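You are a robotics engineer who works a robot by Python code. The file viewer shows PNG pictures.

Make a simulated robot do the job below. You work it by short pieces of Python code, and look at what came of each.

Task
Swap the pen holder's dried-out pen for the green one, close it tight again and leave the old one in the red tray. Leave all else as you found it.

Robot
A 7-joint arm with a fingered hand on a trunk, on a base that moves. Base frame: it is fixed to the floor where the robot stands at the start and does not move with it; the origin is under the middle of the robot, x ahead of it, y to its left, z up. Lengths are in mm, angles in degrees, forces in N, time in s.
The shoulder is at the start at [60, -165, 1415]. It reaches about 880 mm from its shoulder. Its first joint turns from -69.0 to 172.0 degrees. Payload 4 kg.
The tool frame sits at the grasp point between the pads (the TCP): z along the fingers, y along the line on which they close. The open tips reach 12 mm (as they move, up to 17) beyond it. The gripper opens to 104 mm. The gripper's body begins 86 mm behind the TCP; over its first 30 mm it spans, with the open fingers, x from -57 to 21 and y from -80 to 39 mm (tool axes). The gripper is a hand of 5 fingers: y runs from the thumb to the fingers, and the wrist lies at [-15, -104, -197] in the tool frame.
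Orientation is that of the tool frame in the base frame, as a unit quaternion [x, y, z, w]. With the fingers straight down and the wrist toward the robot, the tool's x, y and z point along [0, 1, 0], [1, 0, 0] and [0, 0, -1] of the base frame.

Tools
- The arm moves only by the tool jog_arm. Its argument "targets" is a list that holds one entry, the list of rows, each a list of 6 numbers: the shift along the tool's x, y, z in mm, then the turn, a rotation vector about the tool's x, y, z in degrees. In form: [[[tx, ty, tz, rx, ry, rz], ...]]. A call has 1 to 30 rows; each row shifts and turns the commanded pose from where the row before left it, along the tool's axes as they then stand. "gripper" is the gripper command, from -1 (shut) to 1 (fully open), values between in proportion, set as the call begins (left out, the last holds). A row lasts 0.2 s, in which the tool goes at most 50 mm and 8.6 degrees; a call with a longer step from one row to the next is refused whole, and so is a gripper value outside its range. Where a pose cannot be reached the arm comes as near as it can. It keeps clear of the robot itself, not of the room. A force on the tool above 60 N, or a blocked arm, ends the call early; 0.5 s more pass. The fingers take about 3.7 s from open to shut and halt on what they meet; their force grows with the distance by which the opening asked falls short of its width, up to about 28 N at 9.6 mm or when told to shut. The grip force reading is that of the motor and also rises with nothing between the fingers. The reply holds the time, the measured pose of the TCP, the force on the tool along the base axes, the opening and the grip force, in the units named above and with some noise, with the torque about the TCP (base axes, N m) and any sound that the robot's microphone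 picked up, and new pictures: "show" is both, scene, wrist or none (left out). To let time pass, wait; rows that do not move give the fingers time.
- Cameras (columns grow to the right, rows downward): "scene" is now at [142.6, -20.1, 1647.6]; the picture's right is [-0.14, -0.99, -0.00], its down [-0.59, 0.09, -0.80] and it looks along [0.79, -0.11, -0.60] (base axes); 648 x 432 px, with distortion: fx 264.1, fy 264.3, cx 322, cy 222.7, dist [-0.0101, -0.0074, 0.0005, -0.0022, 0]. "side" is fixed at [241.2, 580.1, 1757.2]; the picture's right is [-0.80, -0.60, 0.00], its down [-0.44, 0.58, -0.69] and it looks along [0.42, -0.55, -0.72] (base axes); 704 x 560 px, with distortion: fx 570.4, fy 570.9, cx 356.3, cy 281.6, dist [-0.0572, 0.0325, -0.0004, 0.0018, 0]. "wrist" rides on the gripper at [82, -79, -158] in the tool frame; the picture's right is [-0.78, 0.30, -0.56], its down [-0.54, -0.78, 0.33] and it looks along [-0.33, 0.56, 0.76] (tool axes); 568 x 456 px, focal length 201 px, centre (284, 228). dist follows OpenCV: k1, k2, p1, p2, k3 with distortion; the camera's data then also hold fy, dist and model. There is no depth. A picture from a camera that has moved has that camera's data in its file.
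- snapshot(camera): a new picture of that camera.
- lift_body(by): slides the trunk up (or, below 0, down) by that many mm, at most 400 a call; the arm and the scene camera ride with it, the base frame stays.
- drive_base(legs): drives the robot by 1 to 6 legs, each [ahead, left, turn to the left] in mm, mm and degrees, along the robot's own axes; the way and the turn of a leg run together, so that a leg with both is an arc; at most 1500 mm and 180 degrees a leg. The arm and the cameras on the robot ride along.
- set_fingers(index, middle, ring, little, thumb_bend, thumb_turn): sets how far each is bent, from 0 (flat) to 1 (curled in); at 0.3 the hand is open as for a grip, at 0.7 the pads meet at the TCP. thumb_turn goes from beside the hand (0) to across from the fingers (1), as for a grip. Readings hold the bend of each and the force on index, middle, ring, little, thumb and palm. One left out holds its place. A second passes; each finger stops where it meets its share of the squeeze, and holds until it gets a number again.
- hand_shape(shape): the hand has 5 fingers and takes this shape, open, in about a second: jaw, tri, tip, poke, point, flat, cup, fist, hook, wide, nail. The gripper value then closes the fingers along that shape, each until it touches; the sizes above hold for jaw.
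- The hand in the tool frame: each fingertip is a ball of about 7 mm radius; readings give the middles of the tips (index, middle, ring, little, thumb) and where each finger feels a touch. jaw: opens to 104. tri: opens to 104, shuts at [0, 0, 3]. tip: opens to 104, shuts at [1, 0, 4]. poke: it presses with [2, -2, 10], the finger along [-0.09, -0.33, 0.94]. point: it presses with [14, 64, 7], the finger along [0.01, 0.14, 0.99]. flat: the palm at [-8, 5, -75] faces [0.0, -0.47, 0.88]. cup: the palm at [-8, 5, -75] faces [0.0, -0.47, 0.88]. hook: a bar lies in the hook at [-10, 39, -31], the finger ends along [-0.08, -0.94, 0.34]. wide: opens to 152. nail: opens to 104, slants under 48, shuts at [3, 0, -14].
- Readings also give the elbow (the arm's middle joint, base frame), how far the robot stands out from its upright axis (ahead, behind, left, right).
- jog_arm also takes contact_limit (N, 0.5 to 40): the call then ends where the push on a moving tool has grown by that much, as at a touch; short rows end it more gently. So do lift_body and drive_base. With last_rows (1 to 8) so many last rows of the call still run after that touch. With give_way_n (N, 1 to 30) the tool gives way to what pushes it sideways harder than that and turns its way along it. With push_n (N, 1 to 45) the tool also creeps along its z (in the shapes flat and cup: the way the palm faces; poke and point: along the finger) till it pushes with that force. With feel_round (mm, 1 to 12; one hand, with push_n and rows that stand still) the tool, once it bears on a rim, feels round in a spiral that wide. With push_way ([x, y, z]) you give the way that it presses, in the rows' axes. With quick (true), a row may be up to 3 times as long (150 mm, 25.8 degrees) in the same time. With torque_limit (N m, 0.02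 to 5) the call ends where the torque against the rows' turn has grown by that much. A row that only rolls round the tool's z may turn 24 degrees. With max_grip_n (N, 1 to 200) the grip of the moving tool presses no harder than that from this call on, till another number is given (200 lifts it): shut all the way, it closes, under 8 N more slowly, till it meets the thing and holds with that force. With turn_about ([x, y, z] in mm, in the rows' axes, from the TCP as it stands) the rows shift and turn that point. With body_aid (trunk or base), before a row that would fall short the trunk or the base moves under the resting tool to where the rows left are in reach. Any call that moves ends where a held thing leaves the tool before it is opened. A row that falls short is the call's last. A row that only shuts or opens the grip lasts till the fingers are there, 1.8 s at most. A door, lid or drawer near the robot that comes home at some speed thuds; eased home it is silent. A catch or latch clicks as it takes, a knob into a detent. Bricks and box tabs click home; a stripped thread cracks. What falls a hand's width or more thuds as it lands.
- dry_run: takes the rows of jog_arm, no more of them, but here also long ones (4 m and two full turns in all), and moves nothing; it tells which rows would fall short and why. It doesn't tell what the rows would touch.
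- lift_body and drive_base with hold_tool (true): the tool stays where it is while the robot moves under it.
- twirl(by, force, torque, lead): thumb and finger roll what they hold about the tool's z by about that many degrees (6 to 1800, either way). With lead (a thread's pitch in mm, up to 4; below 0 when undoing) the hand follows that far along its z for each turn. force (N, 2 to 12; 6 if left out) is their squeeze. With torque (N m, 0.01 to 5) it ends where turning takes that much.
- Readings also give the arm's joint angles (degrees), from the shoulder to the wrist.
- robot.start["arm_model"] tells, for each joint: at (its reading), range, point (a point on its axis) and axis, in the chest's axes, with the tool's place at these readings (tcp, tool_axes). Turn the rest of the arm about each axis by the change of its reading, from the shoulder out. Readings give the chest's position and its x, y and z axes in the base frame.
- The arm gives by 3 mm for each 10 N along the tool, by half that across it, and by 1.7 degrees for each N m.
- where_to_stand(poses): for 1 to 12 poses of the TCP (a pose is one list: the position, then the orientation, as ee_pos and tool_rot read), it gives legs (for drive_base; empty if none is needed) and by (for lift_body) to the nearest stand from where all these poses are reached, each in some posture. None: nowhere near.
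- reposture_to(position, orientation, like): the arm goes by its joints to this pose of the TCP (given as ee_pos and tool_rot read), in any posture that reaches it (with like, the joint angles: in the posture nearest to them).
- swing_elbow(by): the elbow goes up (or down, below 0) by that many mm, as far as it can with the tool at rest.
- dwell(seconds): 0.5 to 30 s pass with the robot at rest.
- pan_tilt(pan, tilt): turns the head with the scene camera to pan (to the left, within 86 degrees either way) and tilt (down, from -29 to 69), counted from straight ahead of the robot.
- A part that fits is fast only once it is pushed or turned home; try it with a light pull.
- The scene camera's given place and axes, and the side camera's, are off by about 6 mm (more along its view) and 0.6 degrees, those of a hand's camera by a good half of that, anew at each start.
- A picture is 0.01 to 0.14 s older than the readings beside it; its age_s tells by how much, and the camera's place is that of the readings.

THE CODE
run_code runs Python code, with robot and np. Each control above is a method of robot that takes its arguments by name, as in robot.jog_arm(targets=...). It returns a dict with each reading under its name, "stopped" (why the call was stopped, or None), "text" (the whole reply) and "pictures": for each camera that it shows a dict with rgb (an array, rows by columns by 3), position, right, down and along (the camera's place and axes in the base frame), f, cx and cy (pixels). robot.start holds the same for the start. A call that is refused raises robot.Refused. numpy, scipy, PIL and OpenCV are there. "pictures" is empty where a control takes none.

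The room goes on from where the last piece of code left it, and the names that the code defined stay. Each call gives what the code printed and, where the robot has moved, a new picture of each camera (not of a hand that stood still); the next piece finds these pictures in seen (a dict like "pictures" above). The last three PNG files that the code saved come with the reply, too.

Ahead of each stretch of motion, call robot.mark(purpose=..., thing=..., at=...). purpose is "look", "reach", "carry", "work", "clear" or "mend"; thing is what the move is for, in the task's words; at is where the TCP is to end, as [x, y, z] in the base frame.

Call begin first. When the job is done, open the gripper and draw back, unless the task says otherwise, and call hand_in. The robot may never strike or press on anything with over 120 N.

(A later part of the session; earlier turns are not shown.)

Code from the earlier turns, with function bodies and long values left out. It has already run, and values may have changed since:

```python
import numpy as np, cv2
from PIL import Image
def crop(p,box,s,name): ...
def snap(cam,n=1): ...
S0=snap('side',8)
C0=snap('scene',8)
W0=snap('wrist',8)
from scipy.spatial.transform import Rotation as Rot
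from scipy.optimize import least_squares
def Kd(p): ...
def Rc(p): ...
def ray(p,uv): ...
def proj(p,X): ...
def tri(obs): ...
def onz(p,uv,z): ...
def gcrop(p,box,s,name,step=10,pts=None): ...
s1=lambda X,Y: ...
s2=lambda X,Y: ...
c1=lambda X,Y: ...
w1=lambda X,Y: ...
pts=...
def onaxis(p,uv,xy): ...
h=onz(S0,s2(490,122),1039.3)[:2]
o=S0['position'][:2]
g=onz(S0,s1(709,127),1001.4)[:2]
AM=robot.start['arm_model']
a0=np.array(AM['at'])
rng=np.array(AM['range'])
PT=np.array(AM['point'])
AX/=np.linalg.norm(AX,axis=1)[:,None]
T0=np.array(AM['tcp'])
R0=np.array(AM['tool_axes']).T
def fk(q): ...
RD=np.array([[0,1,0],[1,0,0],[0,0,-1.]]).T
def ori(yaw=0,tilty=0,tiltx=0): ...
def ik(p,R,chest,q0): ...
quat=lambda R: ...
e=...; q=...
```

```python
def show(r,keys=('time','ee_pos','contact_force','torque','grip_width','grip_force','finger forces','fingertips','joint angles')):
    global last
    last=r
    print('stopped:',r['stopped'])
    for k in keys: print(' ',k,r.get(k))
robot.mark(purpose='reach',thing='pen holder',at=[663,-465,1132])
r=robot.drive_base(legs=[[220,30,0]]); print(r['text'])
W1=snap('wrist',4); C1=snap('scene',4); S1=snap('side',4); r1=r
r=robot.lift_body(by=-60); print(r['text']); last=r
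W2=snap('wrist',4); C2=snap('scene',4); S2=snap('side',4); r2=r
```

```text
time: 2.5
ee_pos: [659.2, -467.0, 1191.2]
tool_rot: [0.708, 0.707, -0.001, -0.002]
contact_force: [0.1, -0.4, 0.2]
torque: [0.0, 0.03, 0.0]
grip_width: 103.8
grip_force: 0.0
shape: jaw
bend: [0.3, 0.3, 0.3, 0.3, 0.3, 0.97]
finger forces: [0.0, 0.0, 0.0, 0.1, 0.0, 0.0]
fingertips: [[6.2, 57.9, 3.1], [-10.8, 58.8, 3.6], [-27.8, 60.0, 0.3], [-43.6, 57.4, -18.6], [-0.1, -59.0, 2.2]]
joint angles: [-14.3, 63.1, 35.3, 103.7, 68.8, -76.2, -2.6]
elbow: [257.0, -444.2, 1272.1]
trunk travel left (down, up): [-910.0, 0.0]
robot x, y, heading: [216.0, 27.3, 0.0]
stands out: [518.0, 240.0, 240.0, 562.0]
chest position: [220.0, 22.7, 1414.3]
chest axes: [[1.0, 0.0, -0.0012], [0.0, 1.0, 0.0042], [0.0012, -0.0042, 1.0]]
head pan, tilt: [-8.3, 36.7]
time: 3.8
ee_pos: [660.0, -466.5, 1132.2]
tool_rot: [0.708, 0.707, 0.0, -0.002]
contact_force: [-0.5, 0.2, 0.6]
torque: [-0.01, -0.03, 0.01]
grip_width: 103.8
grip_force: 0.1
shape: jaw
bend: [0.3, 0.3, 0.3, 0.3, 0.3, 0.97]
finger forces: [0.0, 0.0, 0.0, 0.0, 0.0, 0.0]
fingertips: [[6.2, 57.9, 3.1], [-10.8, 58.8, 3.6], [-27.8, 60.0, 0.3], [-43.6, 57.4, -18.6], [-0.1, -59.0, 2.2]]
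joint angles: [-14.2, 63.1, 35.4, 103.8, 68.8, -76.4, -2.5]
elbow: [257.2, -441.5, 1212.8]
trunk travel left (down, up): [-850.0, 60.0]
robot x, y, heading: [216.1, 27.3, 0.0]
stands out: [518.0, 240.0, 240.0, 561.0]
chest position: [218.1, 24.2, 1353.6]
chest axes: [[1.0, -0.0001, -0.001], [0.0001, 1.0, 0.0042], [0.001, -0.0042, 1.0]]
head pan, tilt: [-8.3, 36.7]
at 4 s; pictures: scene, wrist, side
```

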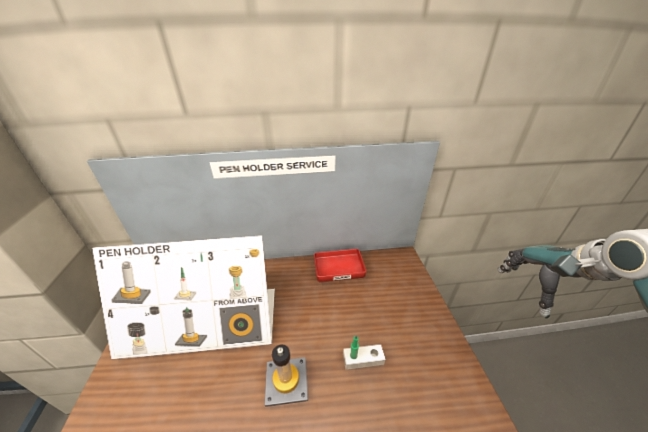

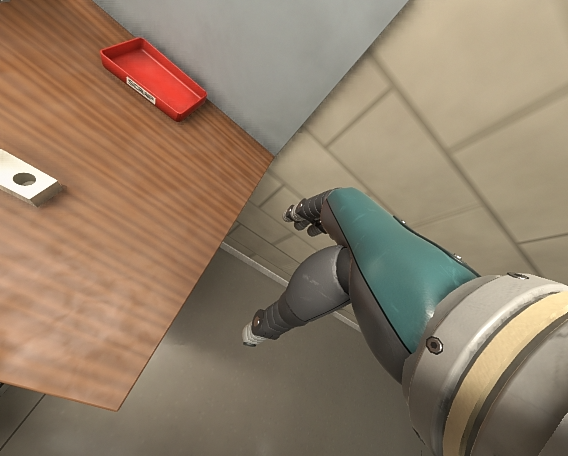

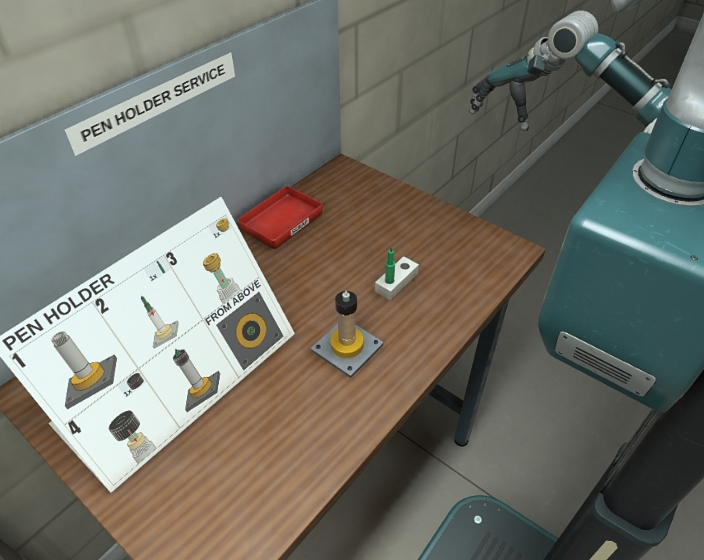

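```python
from scipy.spatial.transform import Slerp
def pose(r=None):
    r=r or last
    return np.array(r['ee_pos'],float),Rot.from_quat(r['tool_rot']).as_matrix()
def rows_from(p,R,poses):
    rows=[]
    for p2,R2 in poses:
        rows.append([float(v) for v in np.r_[R.T@(np.array(p2)-p),Rot.from_matrix(R.T@R2).as_rotvec(degrees=True)]]); p,R=np.array(p2,float),R2
    return rows
def plan(p,R,wps,R2=None,step=38,astep=7,blend=25,ease=(True,True),rot_span=(0,1)):
    # polyline through wps with rounded corners, eased speed
    R2=R if R2 is None else R2
    W=[np.array(p,float)]+[np.array(w,float) for w in wps]
    D=[W[0]]
    for i in range(1,len(W)-1):
        a,b,c=W[i-1],W[i],W[i+1]; la,lc=np.linalg.norm(a-b),np.linalg.norm(c-b)
        A=b+(a-b)/la*min(blend,la/2); C=b+(c-b)/lc*min(blend,lc/2)
        for t in np.linspace(0,1,12): D.append((1-t)**2*A+2*t*(1-t)*b+t*t*C)
    D.append(W[-1]); D=np.array(D)
    s=np.r_[0,np.cumsum(np.linalg.norm(np.diff(D,axis=0),axis=1))]; L=s[-1]
    ang=np.linalg.norm(Rot.from_matrix(R.T@R2).as_rotvec(degrees=True))/(rot_span[1]-rot_span[0])
    need=max(L/step,ang/astep,1e-6)
    for n in range(1,31):
        w=np.ones(n)
        for i in range(n):
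            if ease[0]: w[i]=min(w[i],(i+1)/3)
            if ease[1]: w[i]=min(w[i],(n-i)/3)
        if w.sum()>=need: break
    u=np.cumsum(w)/w.sum(); sl=Slerp([0,1],Rot.from_matrix([R,R2]))
    out=[]
    for x in u:
        pp=np.array([np.interp(x*L,s,D[:,k]) for k in range(3)]) if L>1e-9 else W[-1]
        out.append((pp,sl(np.clip((x-rot_span[0])/(rot_span[1]-rot_span[0]),0,1)).as_matrix()))
    return out
LOG=[]
def go(wps,R2=None,step=38,astep=7,blend=25,ease=(True,True),rot_span=(0,1),dry=False,frm=None,**kw):
    global last
    p,R=frm or pose()
    rows=rows_from(p,R,plan(p,R,wps,R2,step,astep,blend,ease,rot_span))
    if dry: return robot.dry_run(targets=[rows])['text']
    last=robot.jog_arm(targets=[rows],**kw); LOG.append(last); return last
gv=lambda w:2*w/104-1
rs=robot.snapshot(camera='wrist'); print(rs.keys(), rs['text'])
print(go([[660,58,1085]],ori(30),dry=True))
robot.mark(purpose='reach',thing="pen holder's cap",at=[660,58,1010])
last=robot.hand_shape(shape='tip'); show(last)
r=go([[660,-110,1105]],ori(20),gripper=gv(66)); show(r); print(r['tool_rot'])
W3=snap('wrist',6); C3=snap('scene',4); S3=snap('side',4); r3=r
```

```text
dict_keys(['stopped', 'text', 'taken', 'pictures']) taken
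every row is in reach
fingertips at the last pose, as now bent (base frame): [[705.0, 93.0, 1081.0], [715.0, 79.0, 1080.0], [723.0, 64.0, 1084.0], [729.0, 50.0, 1103.0], [607.0, 29.0, 1082.0]]
stopped: None
  time 4.7
  ee_pos [661.1, -466.3, 1130.4]
  contact_force [-0.8, -0.1, 1.1]
  torque [-0.03, 0.0, 0.0]
  grip_width 103.4
  grip_force 0.1
  finger forces [0.0, 0.0, 0.0, 0.0, 0.0, 0.1]
  fingertips [[-0.1, 57.9, 2.9], [-8.2, -2.3, -42.4], [-25.3, -7.0, -49.6], [-37.3, -8.7, -57.0], [-0.1, -59.0, 2.2]]
  joint angles [-14.3, 63.0, 35.3, 103.8, 68.8, -76.3, -2.6]
stopped: None
  time 8.2
  ee_pos [657.4, -108.9, 1105.5]
  contact_force [-0.6, 0.3, -0.8]
  torque [0.03, 0.04, 0.0]
  grip_width 67.7
  grip_force 0.0
  finger forces [0.0, 0.0, 0.1, 0.1, 0.0, 0.0]
  fingertips [[0.5, 40.6, 4.5], [-9.3, -4.1, -48.2], [-25.5, -7.1, -55.2], [-35.8, -8.2, -61.8], [0.1, -40.9, 2.9]]
  joint angles [25.2, 47.9, -25.4, 135.2, 44.0, -89.0, 31.2]
[0.572, 0.82, -0.001, 0.001]
at 8 s; pictures: scene, wrist, side
```

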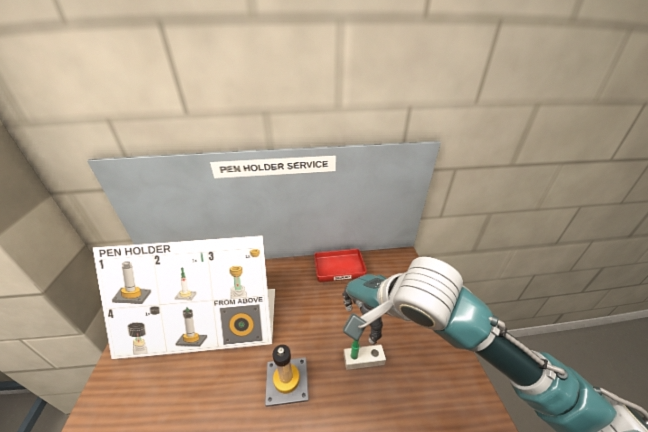

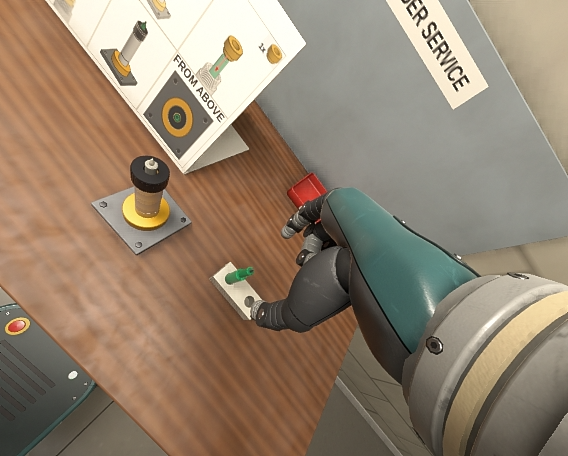

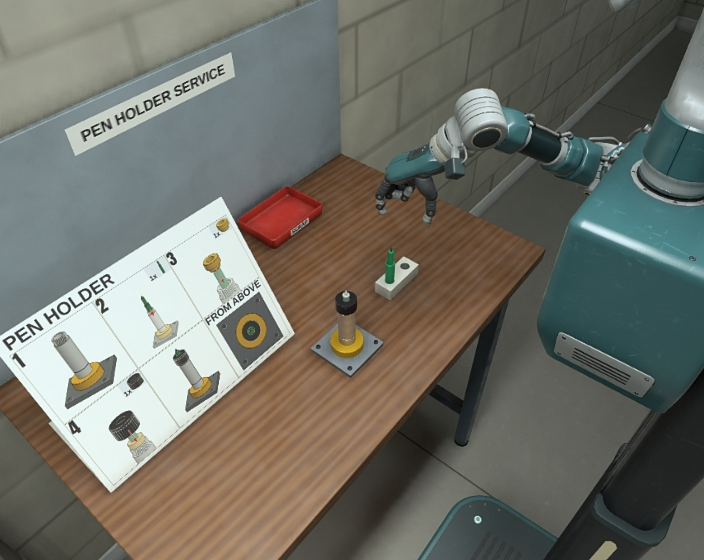

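```python
r=go([[660,58,1072]],ori(30)); show(r); print(r['tool_rot'],r['chest position'])
W4=snap('wrist',6); C4=snap('scene',4); S4=snap('side',4); r4=r
for W,rr in ((W0,robot.start),(W1,r1),(W2,r2),(W3,r3),(W4,r4)):
    p,R=pose(rr); print(R.T@(W['position']-p),Rot.from_matrix(R.T@Rc(W)).as_rotvec(degrees=True))
gcrop(W3,(85,145,275,330),6,'a.png'); gcrop(W4,(180,215,300,335),9,'b.png'); gcrop(C2,(255,325,395,415),9,'c.png')
```

```text
stopped: None
  time 10.1
  ee_pos [661.3, 58.0, 1072.4]
  contact_force [-0.1, 0.7, -0.3]
  torque [0.01, 0.02, -0.02]
  grip_width 67.7
  grip_force 0.0
  finger forces [0.0, 0.1, 0.0, 0.0, 0.0, 0.1]
  fingertips [[0.5, 40.6, 4.5], [-9.3, -4.1, -48.2], [-25.5, -7.1, -55.2], [-35.8, -8.2, -61.8], [0.1, -40.9, 2.9]]
  joint angles [35.0, 23.6, -47.6, 126.0, 27.8, -93.8, 32.8]
[0.5, 0.866, -0.001, 0.0] [220.7, 25.5, 1355.3]
[  80.61  -81.38 -156.34] [-38.47  38.71 143.47]
[  81.11  -78.28 -156.86] [-38.59  38.79 143.43]
[  81.84  -79.96 -158.34] [-38.66  38.59 143.45]
[  82.75  -80.18 -156.49] [-38.71  38.68 143.45]
[  80.34  -79.31 -157.74] [-38.57  38.52 143.69]
at 10 s; pictures: scene, wrist, side, a.png, b.png, c.png
```

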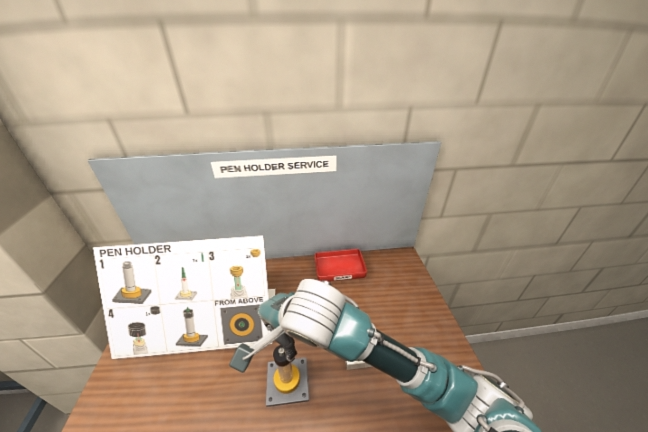

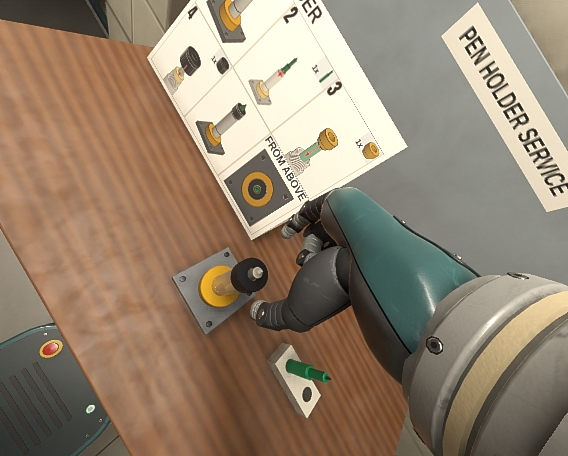

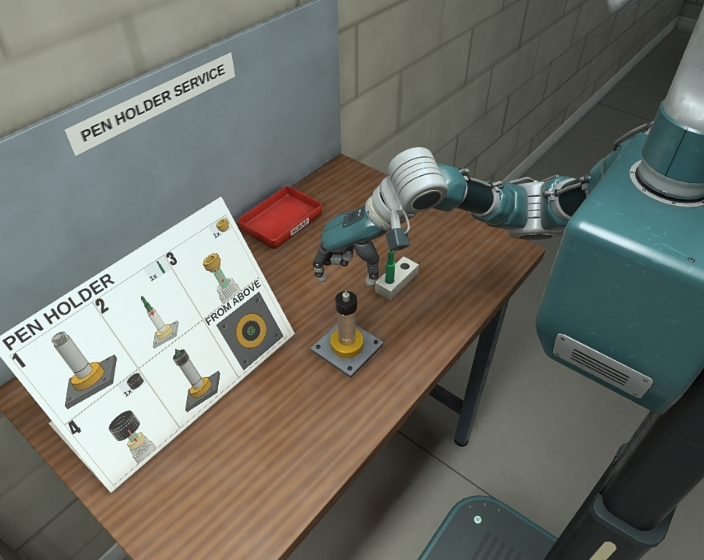

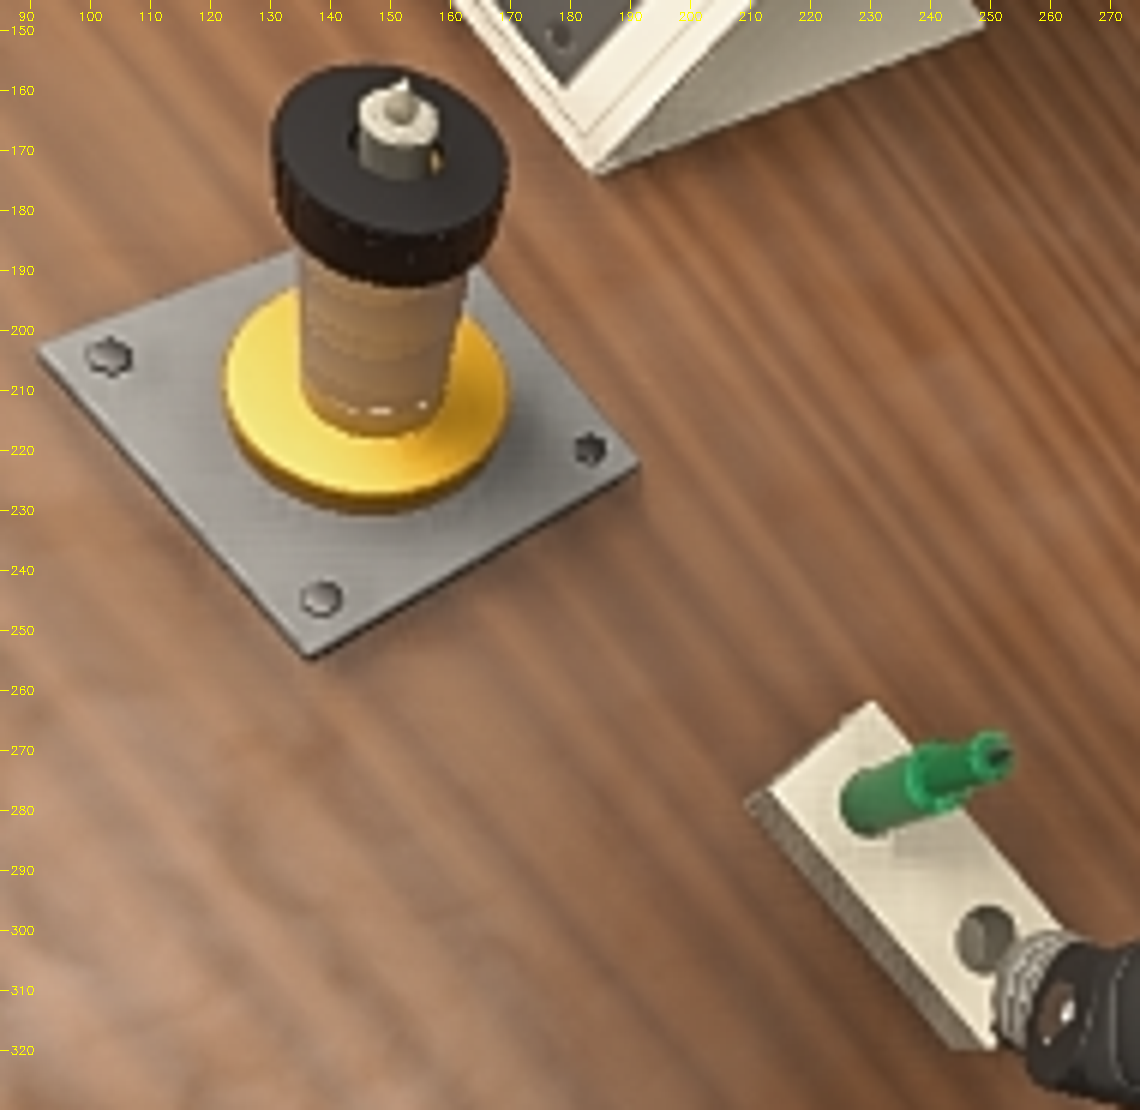

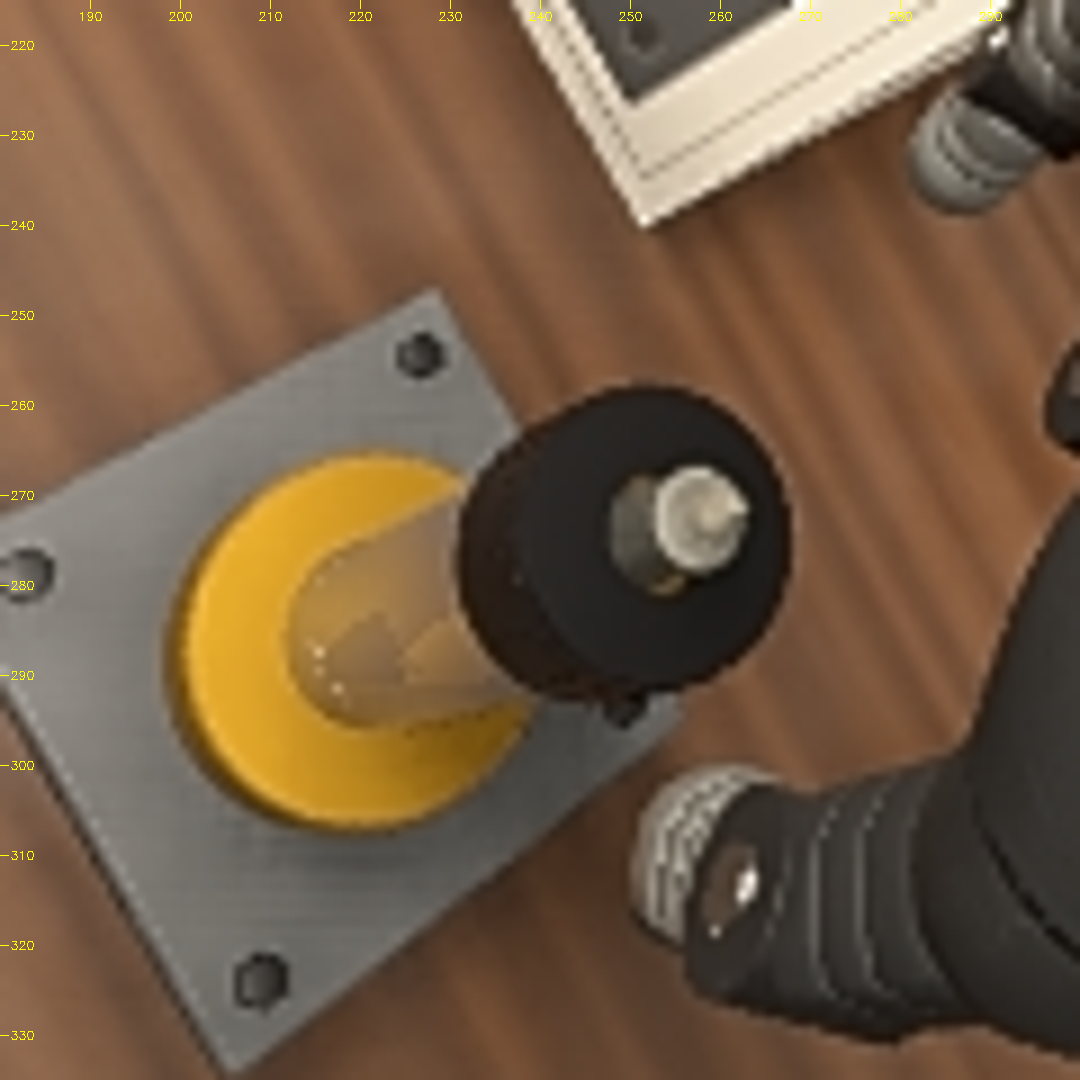

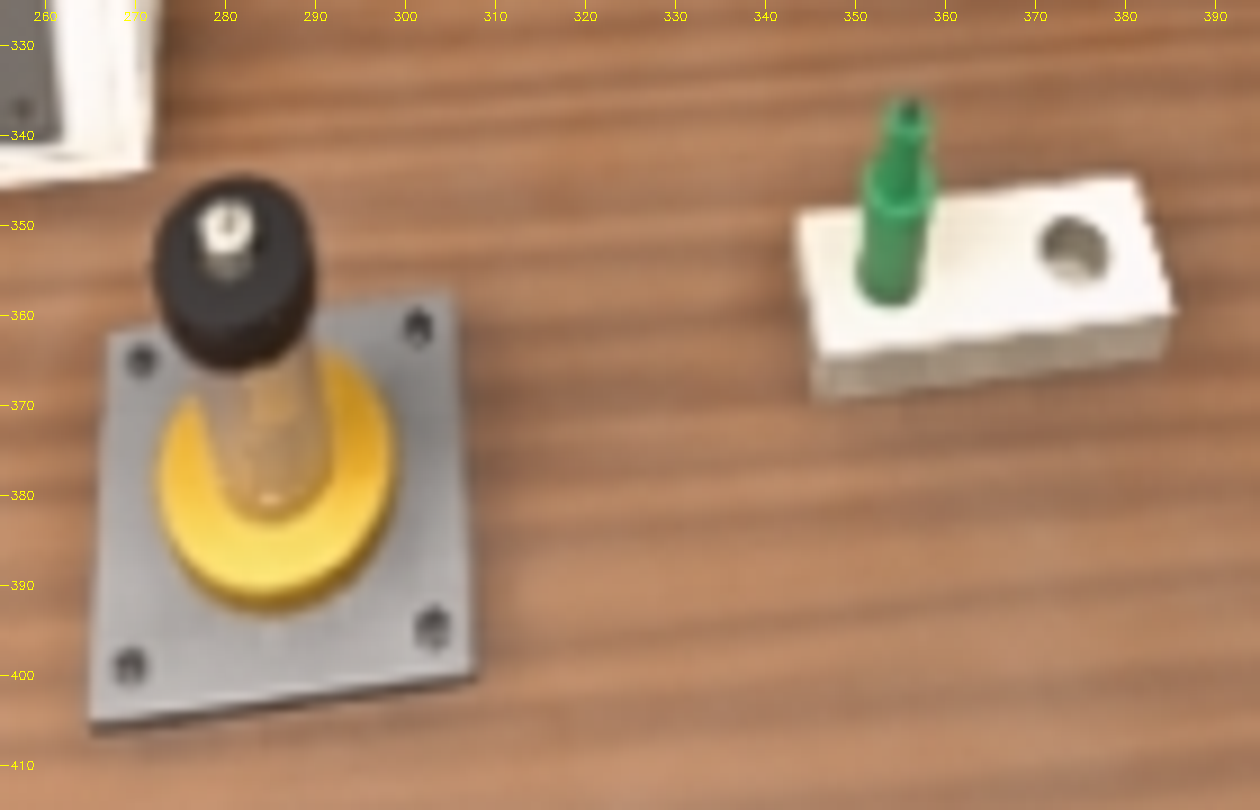

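```python
CT=np.array([81.7,-79.3,-157.7]); CR=Rot.from_rotvec([-38.6,38.66,143.5],degrees=True).as_matrix()
def tcp_of(W):
    R=Rc(W)@CR.T; return np.array(W['position'])-R@CT,R
def sphere_outline(W,X,rad,n=24):
    v=X-W['position']; v/=np.linalg.norm(v); a=np.cross(v,[0,0,1.]); a/=np.linalg.norm(a); b=np.cross(v,a)
    t=np.linspace(0,2*np.pi,n,endpoint=False)
    return proj(W,X+rad*(np.outer(np.cos(t),a)+np.outer(np.sin(t),b)))
def tips_pts(W,rr,cam=None,rad=7):
    p,R=tcp_of(W); cam=cam or W
    return np.vstack([sphere_outline(cam,p+R@np.array(rr['fingertips'][i]),rad) for i in (0,1,4)])
print(tcp_of(W4),tcp_of(W3)[0],tcp_of(W2)[0])
gcrop(W4,(240,205,330,335),9,'a.png',pts=tips_pts(W4,r4))
gcrop(W2,(225,190,330,355),7,'b.png',pts=tips_pts(W2,r2))
gcrop(S4,(300,235,430,325),9,'c.png',pts=tips_pts(W4,r4,S4))
```

```text
(array([ 661.55,   56.52, 1072.22]), array([[-0.5 ,  0.87, -0.  ],
       [ 0.87,  0.5 , -0.  ],
       [ 0.  , -0.  , -1.  ]])) [ 656.4  -108.39 1104.46] [ 659.25 -466.53 1132.89]
at 10 s; pictures: a.png, b.png, c.png
```

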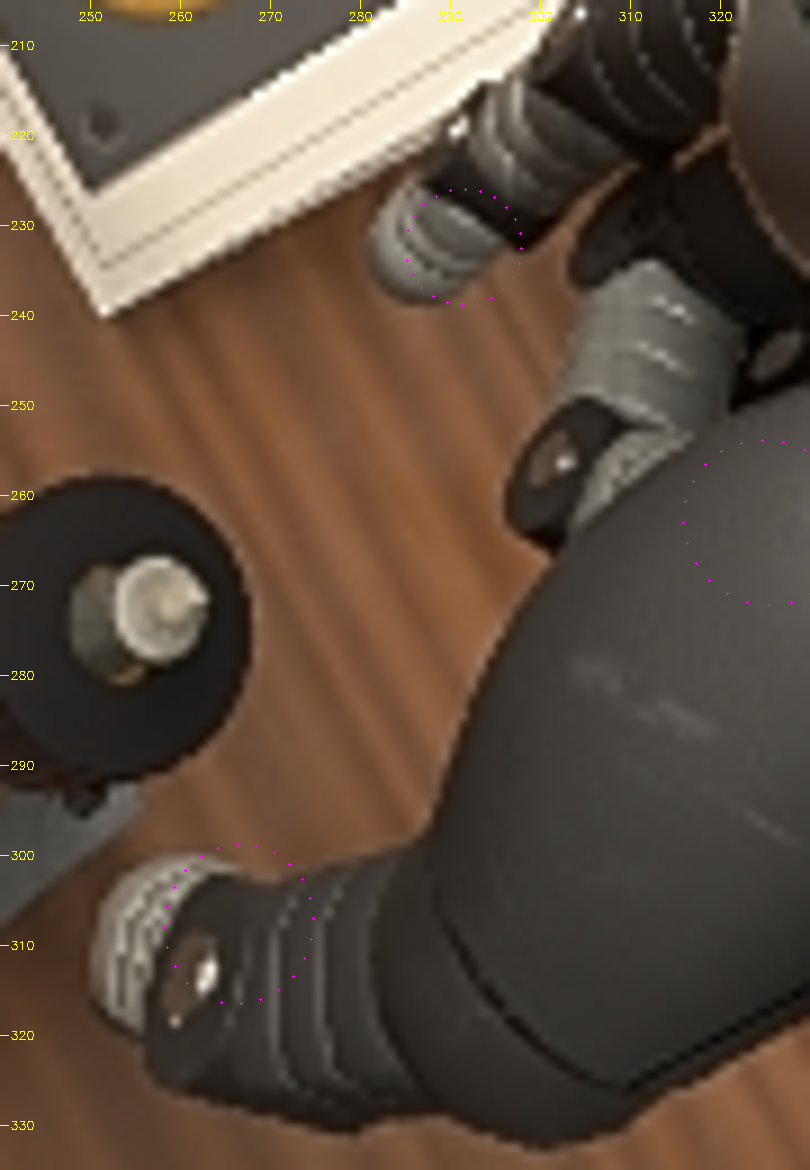

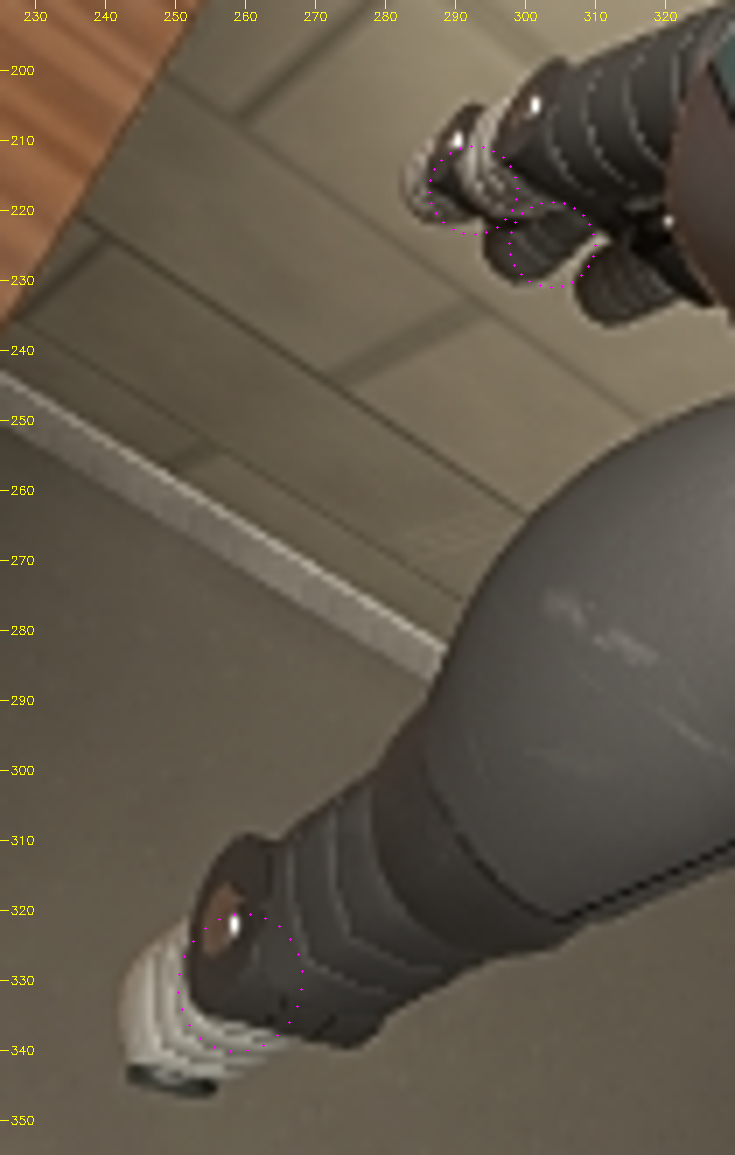

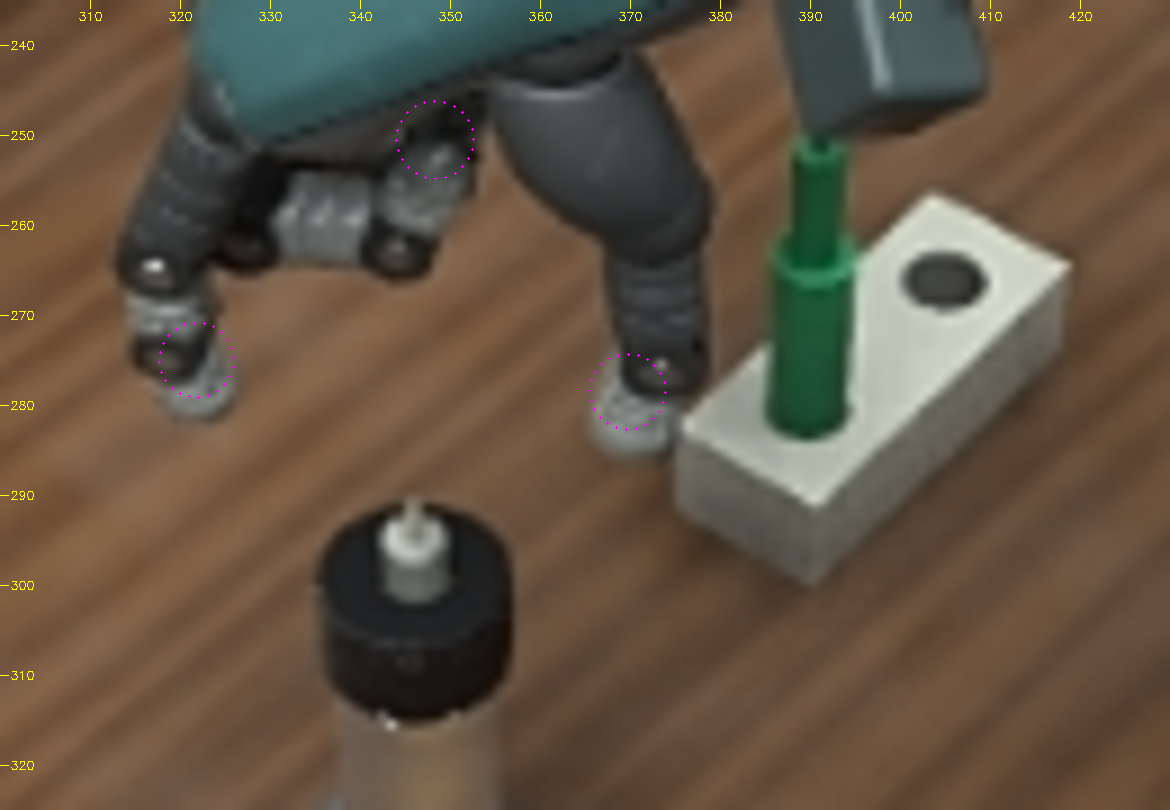

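```python
gcrop(W4,(255,335,345,425),11,'a.png'); gcrop(W2,(0,25,220,215),5,'b.png'); gcrop(W1,(0,55,220,245),5,'c.png')
```

```text
at 10 s; pictures: a.png, b.png, c.png
```

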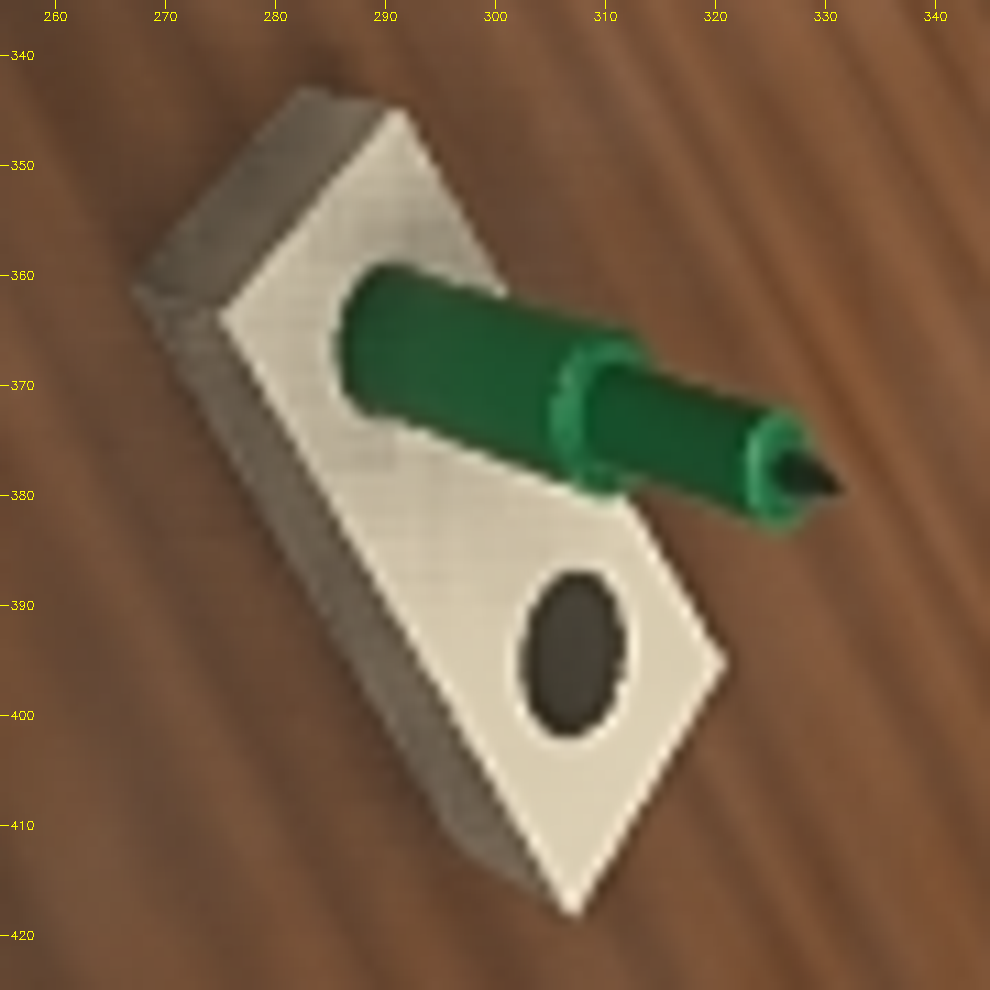

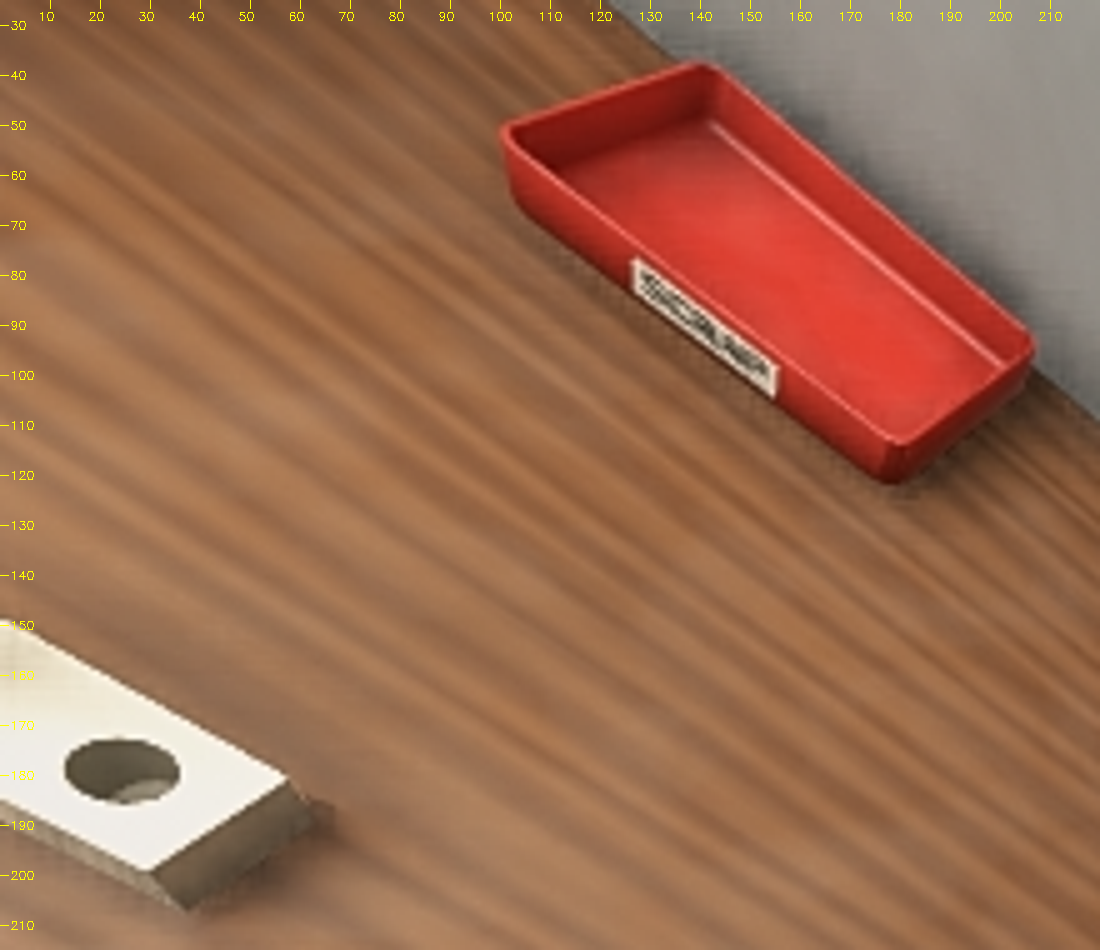

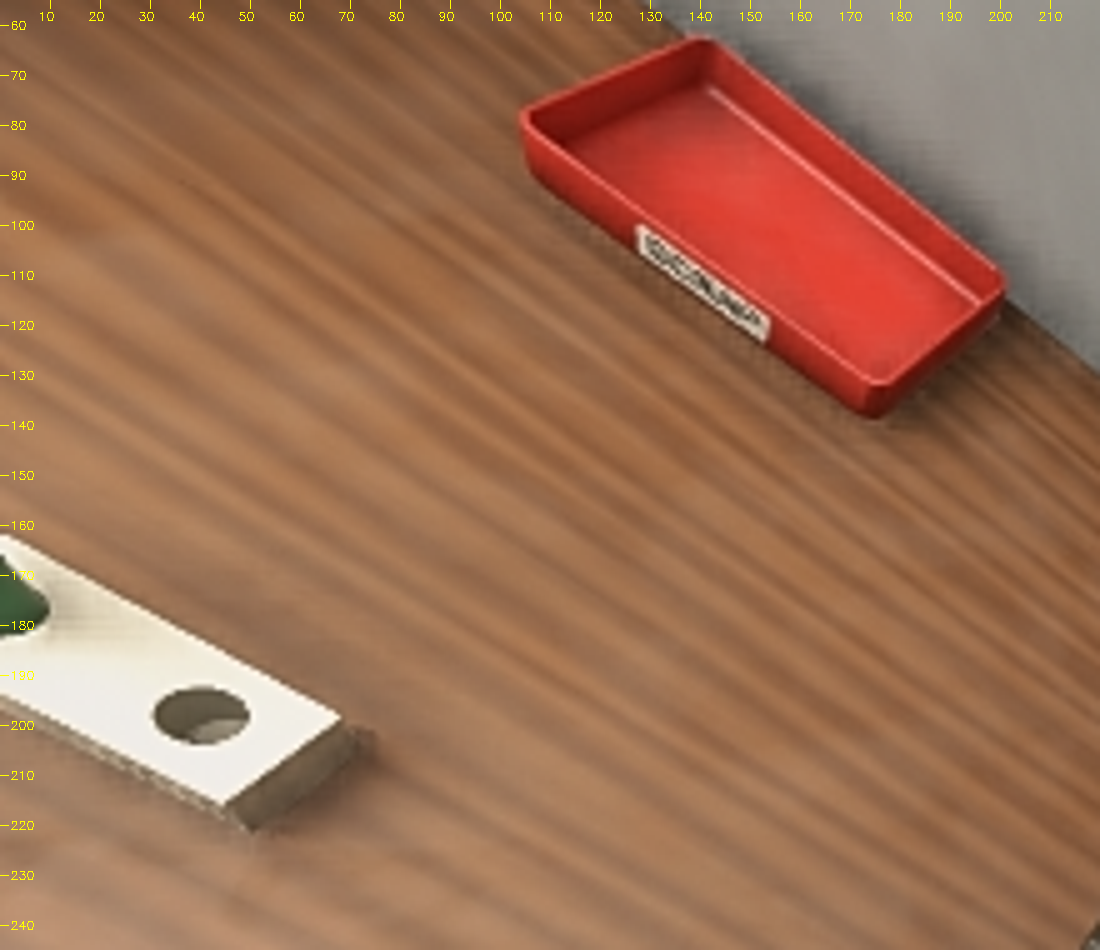

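```python
w3=lambda X,Y:(85+X/6,145+Y/6); w4=lambda X,Y:(180+X/9,215+Y/9); c2=lambda X,Y:(255+X/9,325+Y/9)
w4b=lambda X,Y:(255+X/11,335+Y/11); w2=lambda X,Y:(X/5,25+Y/5); w1b=lambda X,Y:(X/5,55+Y/5); s4=lambda X,Y:(300+X/9,235+Y/9)
IM={'W0':W0,'W1':W1,'W2':W2,'W3':W3,'W4':W4,'S':S0,'C0':C0,'C2':C2}
OB={
'oldtip':{'S':s2(490,120),'W3':w3(406,78),'W4':w4(750,512)},
'oldneck':{'S':s2(493,180),'W3':w3(399,117),'W4':w4(698,519),'C2':c2(226,227)},
'captop':{'S':s2(495,226),'W3':w3(391,149),'W4':w4(654,538)},
'yel':{'S':s2(505,720),'W3':w3(368,388),'W4':w4(368,639)},
'gtip':{'S':s1(709,125),'W0':w1(437,277),'W4':w4b(848,490),'W3':w3(1015,751)},
'gneck':{'S':s1(708,150),'W0':w1(441,304),'W4':w4b(778,471),'W3':w3(990,757),'C2':c2(908,122)},
'hole2':{'S':s4(944,281),'C0':c1(1123,496),'W0':w1(614,594),'W1':w1b(202,715),'W2':w2(122,771),'W3':w3(986,940),'W4':w4b(573,654),'C2':c2(1074,250)},
'bNR':{'S':s2(850,744),'C0':c1(843,636),'W3':w3(321,598),'W4':w4(261,980),'C2':c2(433,627)},
'bNL':{'S':s2(537,1059),'C0':c1(716,649),'W3':w3(110,356),'W4':w4(27,575),'C2':c2(130,666)},
'bFL':{'S':s2(159,801),'C0':c1(724,541),'W4':w4(421,355),'C2':c2(142,360)},
'bFR':{'C0':c1(841,529),'W0':w1(137,260),'W3':w3(590,449),'C2':c2(418,327)},
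'kNR':{'S':s4(1073,265),'C0':c1(1164,517),'W0':w1(637,655),'W1':w1b(224,806),'W2':w2(149,872),'W4':w4b(573,920),'C2':c2(1176,312)},
'kNL':{'S':s4(815,506),'C0':c1(1009,533),'W0':w1(376,475),'W3':w3(768,791),'W4':w4b(218,316),'C2':c2(817,356)},
'kFR':{'S':s4(933,193),'C0':c1(1154,470),'W0':w1(703,612),'W1':w1b(342,716),'W2':w2(289,777),'W4':w4b(728,660),'C2':c2(1135,176)},
'kFL':{'S':s4(680,425),'W3':w3(872,701),'W4':w4b(398,106),'C2':c2(795,214)},
'cardBR':{'S':(294.5,333.5),'W3':w3(595,175),'W4':w4(644,229),'C2':c2(150,169)},
}
# fingertip observations: (picture key, wrist picture giving the pose, tool point, pixel)
FT=[('W4','W4',r4['fingertips'][0],(287.2,232.5),.6),('W4','W4',r4['fingertips'][4],(259.8,310.3),1.2),
    ('W2','W2',r2['fingertips'][0],(288.6,215.9),.6),('W2','W2',r2['fingertips'][1],(300,224.5),.6),('W2','W2',r2['fingertips'][4],(252,334),1.5),
    ('S','W4',r4['fingertips'][0],(321.7,277.7),.6),('S','W4',r4['fingertips'][4],(370.3,281),.8)]
def fix(p,d):
    q=dict(p); R=Rc(p); q['position']=np.array(p['position'])+R@d[:3]; R=R@Rot.from_rotvec(d[3:6],degrees=True).as_matrix()
    q['right'],q['down'],q['along']=R.T
    if len(d)>6:
        q['f']=p['f']*(1+d[6]/100); q['fy']=p.get('fy',p['f'])*(1+d[6]/100)
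    return q
def BA(useft=True,verbose=True,fs=0.3):
    names=list(OB); X0=np.array([tri([(IM[k],uv) for k,uv in OB[n].items()])[0] for n in names])
    def res(x,rep=False):
        D={'W':x[:7],'S':x[7:14],'C':x[14:21]}; X=x[21:].reshape(-1,3); cams={k:fix(v,D[k[0]]) for k,v in IM.items()}
        out=[D['W']/np.r_[[3.5]*3,[.35]*3,fs],D['S']/np.r_[5,5,8,[.5]*3,fs],D['C']/np.r_[5,5,8,[.5]*3,fs]]
        for n,P_ in zip(names,X):
            e={k:(proj(cams[k],P_)[0]-uv) for k,uv in OB[n].items()}
            out+= [v/.35 for v in e.values()]
            if rep: print(n,P_,' '.join(f'{k}:{v[0]:.1f},{v[1]:.1f}' for k,v in e.items()))
        for k,wk,tp,uv,sg in FT:
            p,R=tcp_of(IM[wk]); e=proj(cams[k],p+R@np.array(tp))[0]-uv
            if useft: out.append(e/sg)
            if rep: print('ft',k,e)
        return np.concatenate(out)
    s=least_squares(res,np.r_[np.zeros(21),X0.ravel()],loss='soft_l1',f_scale=2)
    if verbose: res(s.x,True)
    print(s.x[:21].reshape(3,7),s.cost)
    return {'W':s.x[:7],'S':s.x[7:14],'C':s.x[14:21]},dict(zip(names,s.x[21:].reshape(-1,3)))
D_,X_=BA(False,False); print(X_['captop'],X_['yel'])
D,XP=BA()
```

```text
[[ 6.98 -2.82  7.78 -0.25 -0.38  0.27  0.04]
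 [ 2.49 -7.02  8.62 -0.09 -0.31 -0.09  0.12]
 [ 3.04  0.04  9.04 -0.04 -0.3   0.37  0.13]] 36.596522110922315
[ 662.51   58.19 1021.53] [662.16  58.59 907.3 ]
oldtip [ 661.77   56.08 1043.3 ] S:0.2,-0.4 W3:-0.1,0.3 W4:-0.1,-0.5
oldneck [ 661.79   56.84 1030.8 ] S:-0.2,-0.2 W3:-0.0,-0.0 W4:-0.1,0.1 C2:0.1,0.1
captop [ 660.76   56.8  1020.83] S:0.2,0.1 W3:0.0,-0.0 W4:0.1,-0.1
yel [660.54  57.17 906.79] S:0.3,-0.0 W3:0.2,-0.1 W4:-0.2,-0.1
gtip [ 686.89 -116.83  998.53] S:0.0,-0.3 W0:0.2,-0.1 W4:-0.3,0.1 W3:-0.2,-0.2
gneck [ 686.18 -116.15  988.43] S:0.0,0.3 W0:-0.2,0.1 W4:-0.0,0.0 W3:0.3,0.0 C2:-0.1,-0.2
hole2 [ 684.83 -170.38  906.26] S:0.0,0.1 C0:-0.1,0.2 W0:0.4,-0.0 W1:-1.2,0.2 W2:0.3,-0.1 W3:0.6,0.1 W4:0.0,-0.2 C2:0.1,0.2
bNR [621.58  19.81 892.52] S:0.0,0.1 C0:-0.1,-0.4 W3:0.2,0.0 W4:-0.2,0.1 C2:-0.2,0.1
bNL [624.26  97.06 892.52] S:-0.1,-0.1 C0:0.0,-0.3 W3:0.1,0.1 W4:-0.4,-0.1 C2:-0.0,-0.0
bFL [701.44  94.42 892.43] S:-0.0,-0.0 C0:-0.0,-0.0 W4:-0.1,-0.0 C2:0.1,0.0
bFR [699.22  17.27 891.42] C0:0.1,0.1 W0:0.0,-0.1 W3:0.1,0.0 C2:-0.1,0.1
kNR [ 664.34 -193.47  905.94] S:-0.1,0.0 C0:-0.1,0.2 W0:0.1,0.2 W1:-0.8,-0.2 W2:0.3,0.1 W4:0.2,0.0 C2:0.0,-0.1
kNL [667.06 -92.58 906.76] S:0.0,0.4 C0:0.4,0.3 W0:-0.2,-0.2 W3:0.3,-0.2 W4:0.0,-0.1 C2:0.5,0.1
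kFR [ 704.45 -194.39  905.93] S:-0.1,-0.2 C0:-0.6,-0.2 W0:0.4,-0.1 W1:-0.8,0.2 W2:0.4,0.2 W4:-0.2,0.1 C2:-0.1,-0.2
kFL [705.75 -93.21 909.08] S:-0.3,-0.0 W3:0.1,-0.1 W4:0.0,0.2 C2:0.0,0.3
cardBR [762.75  93.44 884.47] S:0.1,0.0 W3:-0.2,0.2 W4:0.1,-0.2 C2:0.1,-0.1
ft W4 [-0.01 -0.31]
ft W4 [0.26 0.58]
ft W2 [-0.18  0.42]
ft W2 [ 0.22 -0.19]
ft W2 [0.13 0.87]
ft S [-0.01  0.14]
ft S [-0.17  0.42]
[[ 5.89 -0.48  7.51 -0.24 -0.3   0.31  0.03]
 [ 4.15 -5.47 10.68 -0.03 -0.28 -0.03  0.14]
 [ 4.73  2.16  8.67 -0.01 -0.3   0.4   0.15]] 38.32942572387476
at 10 s; pictures: none, as the robot has not moved
```

```python
def cur():
    return tcp_of(robot.snapshot(camera='wrist')['pictures']['wrist'])
def mv(wps,R2=None,**kw):
    r=go(wps,R2,frm=cur(),**kw)
    if isinstance(r,str): return r
    st(r); return r
def st(r):
    global last
    last=r; p,R=cur()
    print('t',r['time'],'stop:',r['stopped'],'tcp',p,'ee',r['ee_pos'],'rot',Rot.from_matrix(R@RD.T).as_rotvec(degrees=True),'F',r['contact_force'],'T',r['torque'],'w',r['grip_width'],'ff',r['finger forces'],'tips',r['fingertips'][0],r['fingertips'][4])
    std=set(robot.start.keys())
    for k in r:
        if k not in std: print('   ',k,r[k])
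def circ(c,r,n=36,R=np.eye(3)):
    t=np.linspace(0,2*np.pi,n,endpoint=False); return np.array(c)+r*np.c_[np.cos(t),np.sin(t),0*t]@R.T
H=np.array([660.7,56.9])
r=mv([[*H,1014]],ori(30),step=15)
W5=snap('wrist',6); S5=snap('side',6); r5=r
Wf=fix(W5,D['W']); Sf=fix(S5,D['S'])
gcrop(W5,(215,205,335,335),9,'a.png',pts=np.vstack([proj(Wf,circ([*H,1021],18.5)),tips_pts(W5,r,Wf)]))
gcrop(S5,(300,260,400,340),11,'b.png',pts=np.vstack([proj(Sf,circ([*H,1021],18.5)),tips_pts(W5,r,Sf)]))
```

```text
t 12.1 stop: None tcp [ 658.7    57.56 1014.65] ee [660.3, 57.5, 1014.1] rot [-0.06 -0.29 29.96] F [-0.2, -0.2, -0.8] T [0.01, 0.0, 0.0] w 67.7 ff [0.1, 0.0, 0.1, 0.1, 0.0, 0.0] tips [0.5, 40.6, 4.5] [0.1, -40.9, 2.9]
    joints allow a turn about the tool's z of [70.0, -220.0]
at 12 s; pictures: scene, wrist, side, a.png, b.png
```

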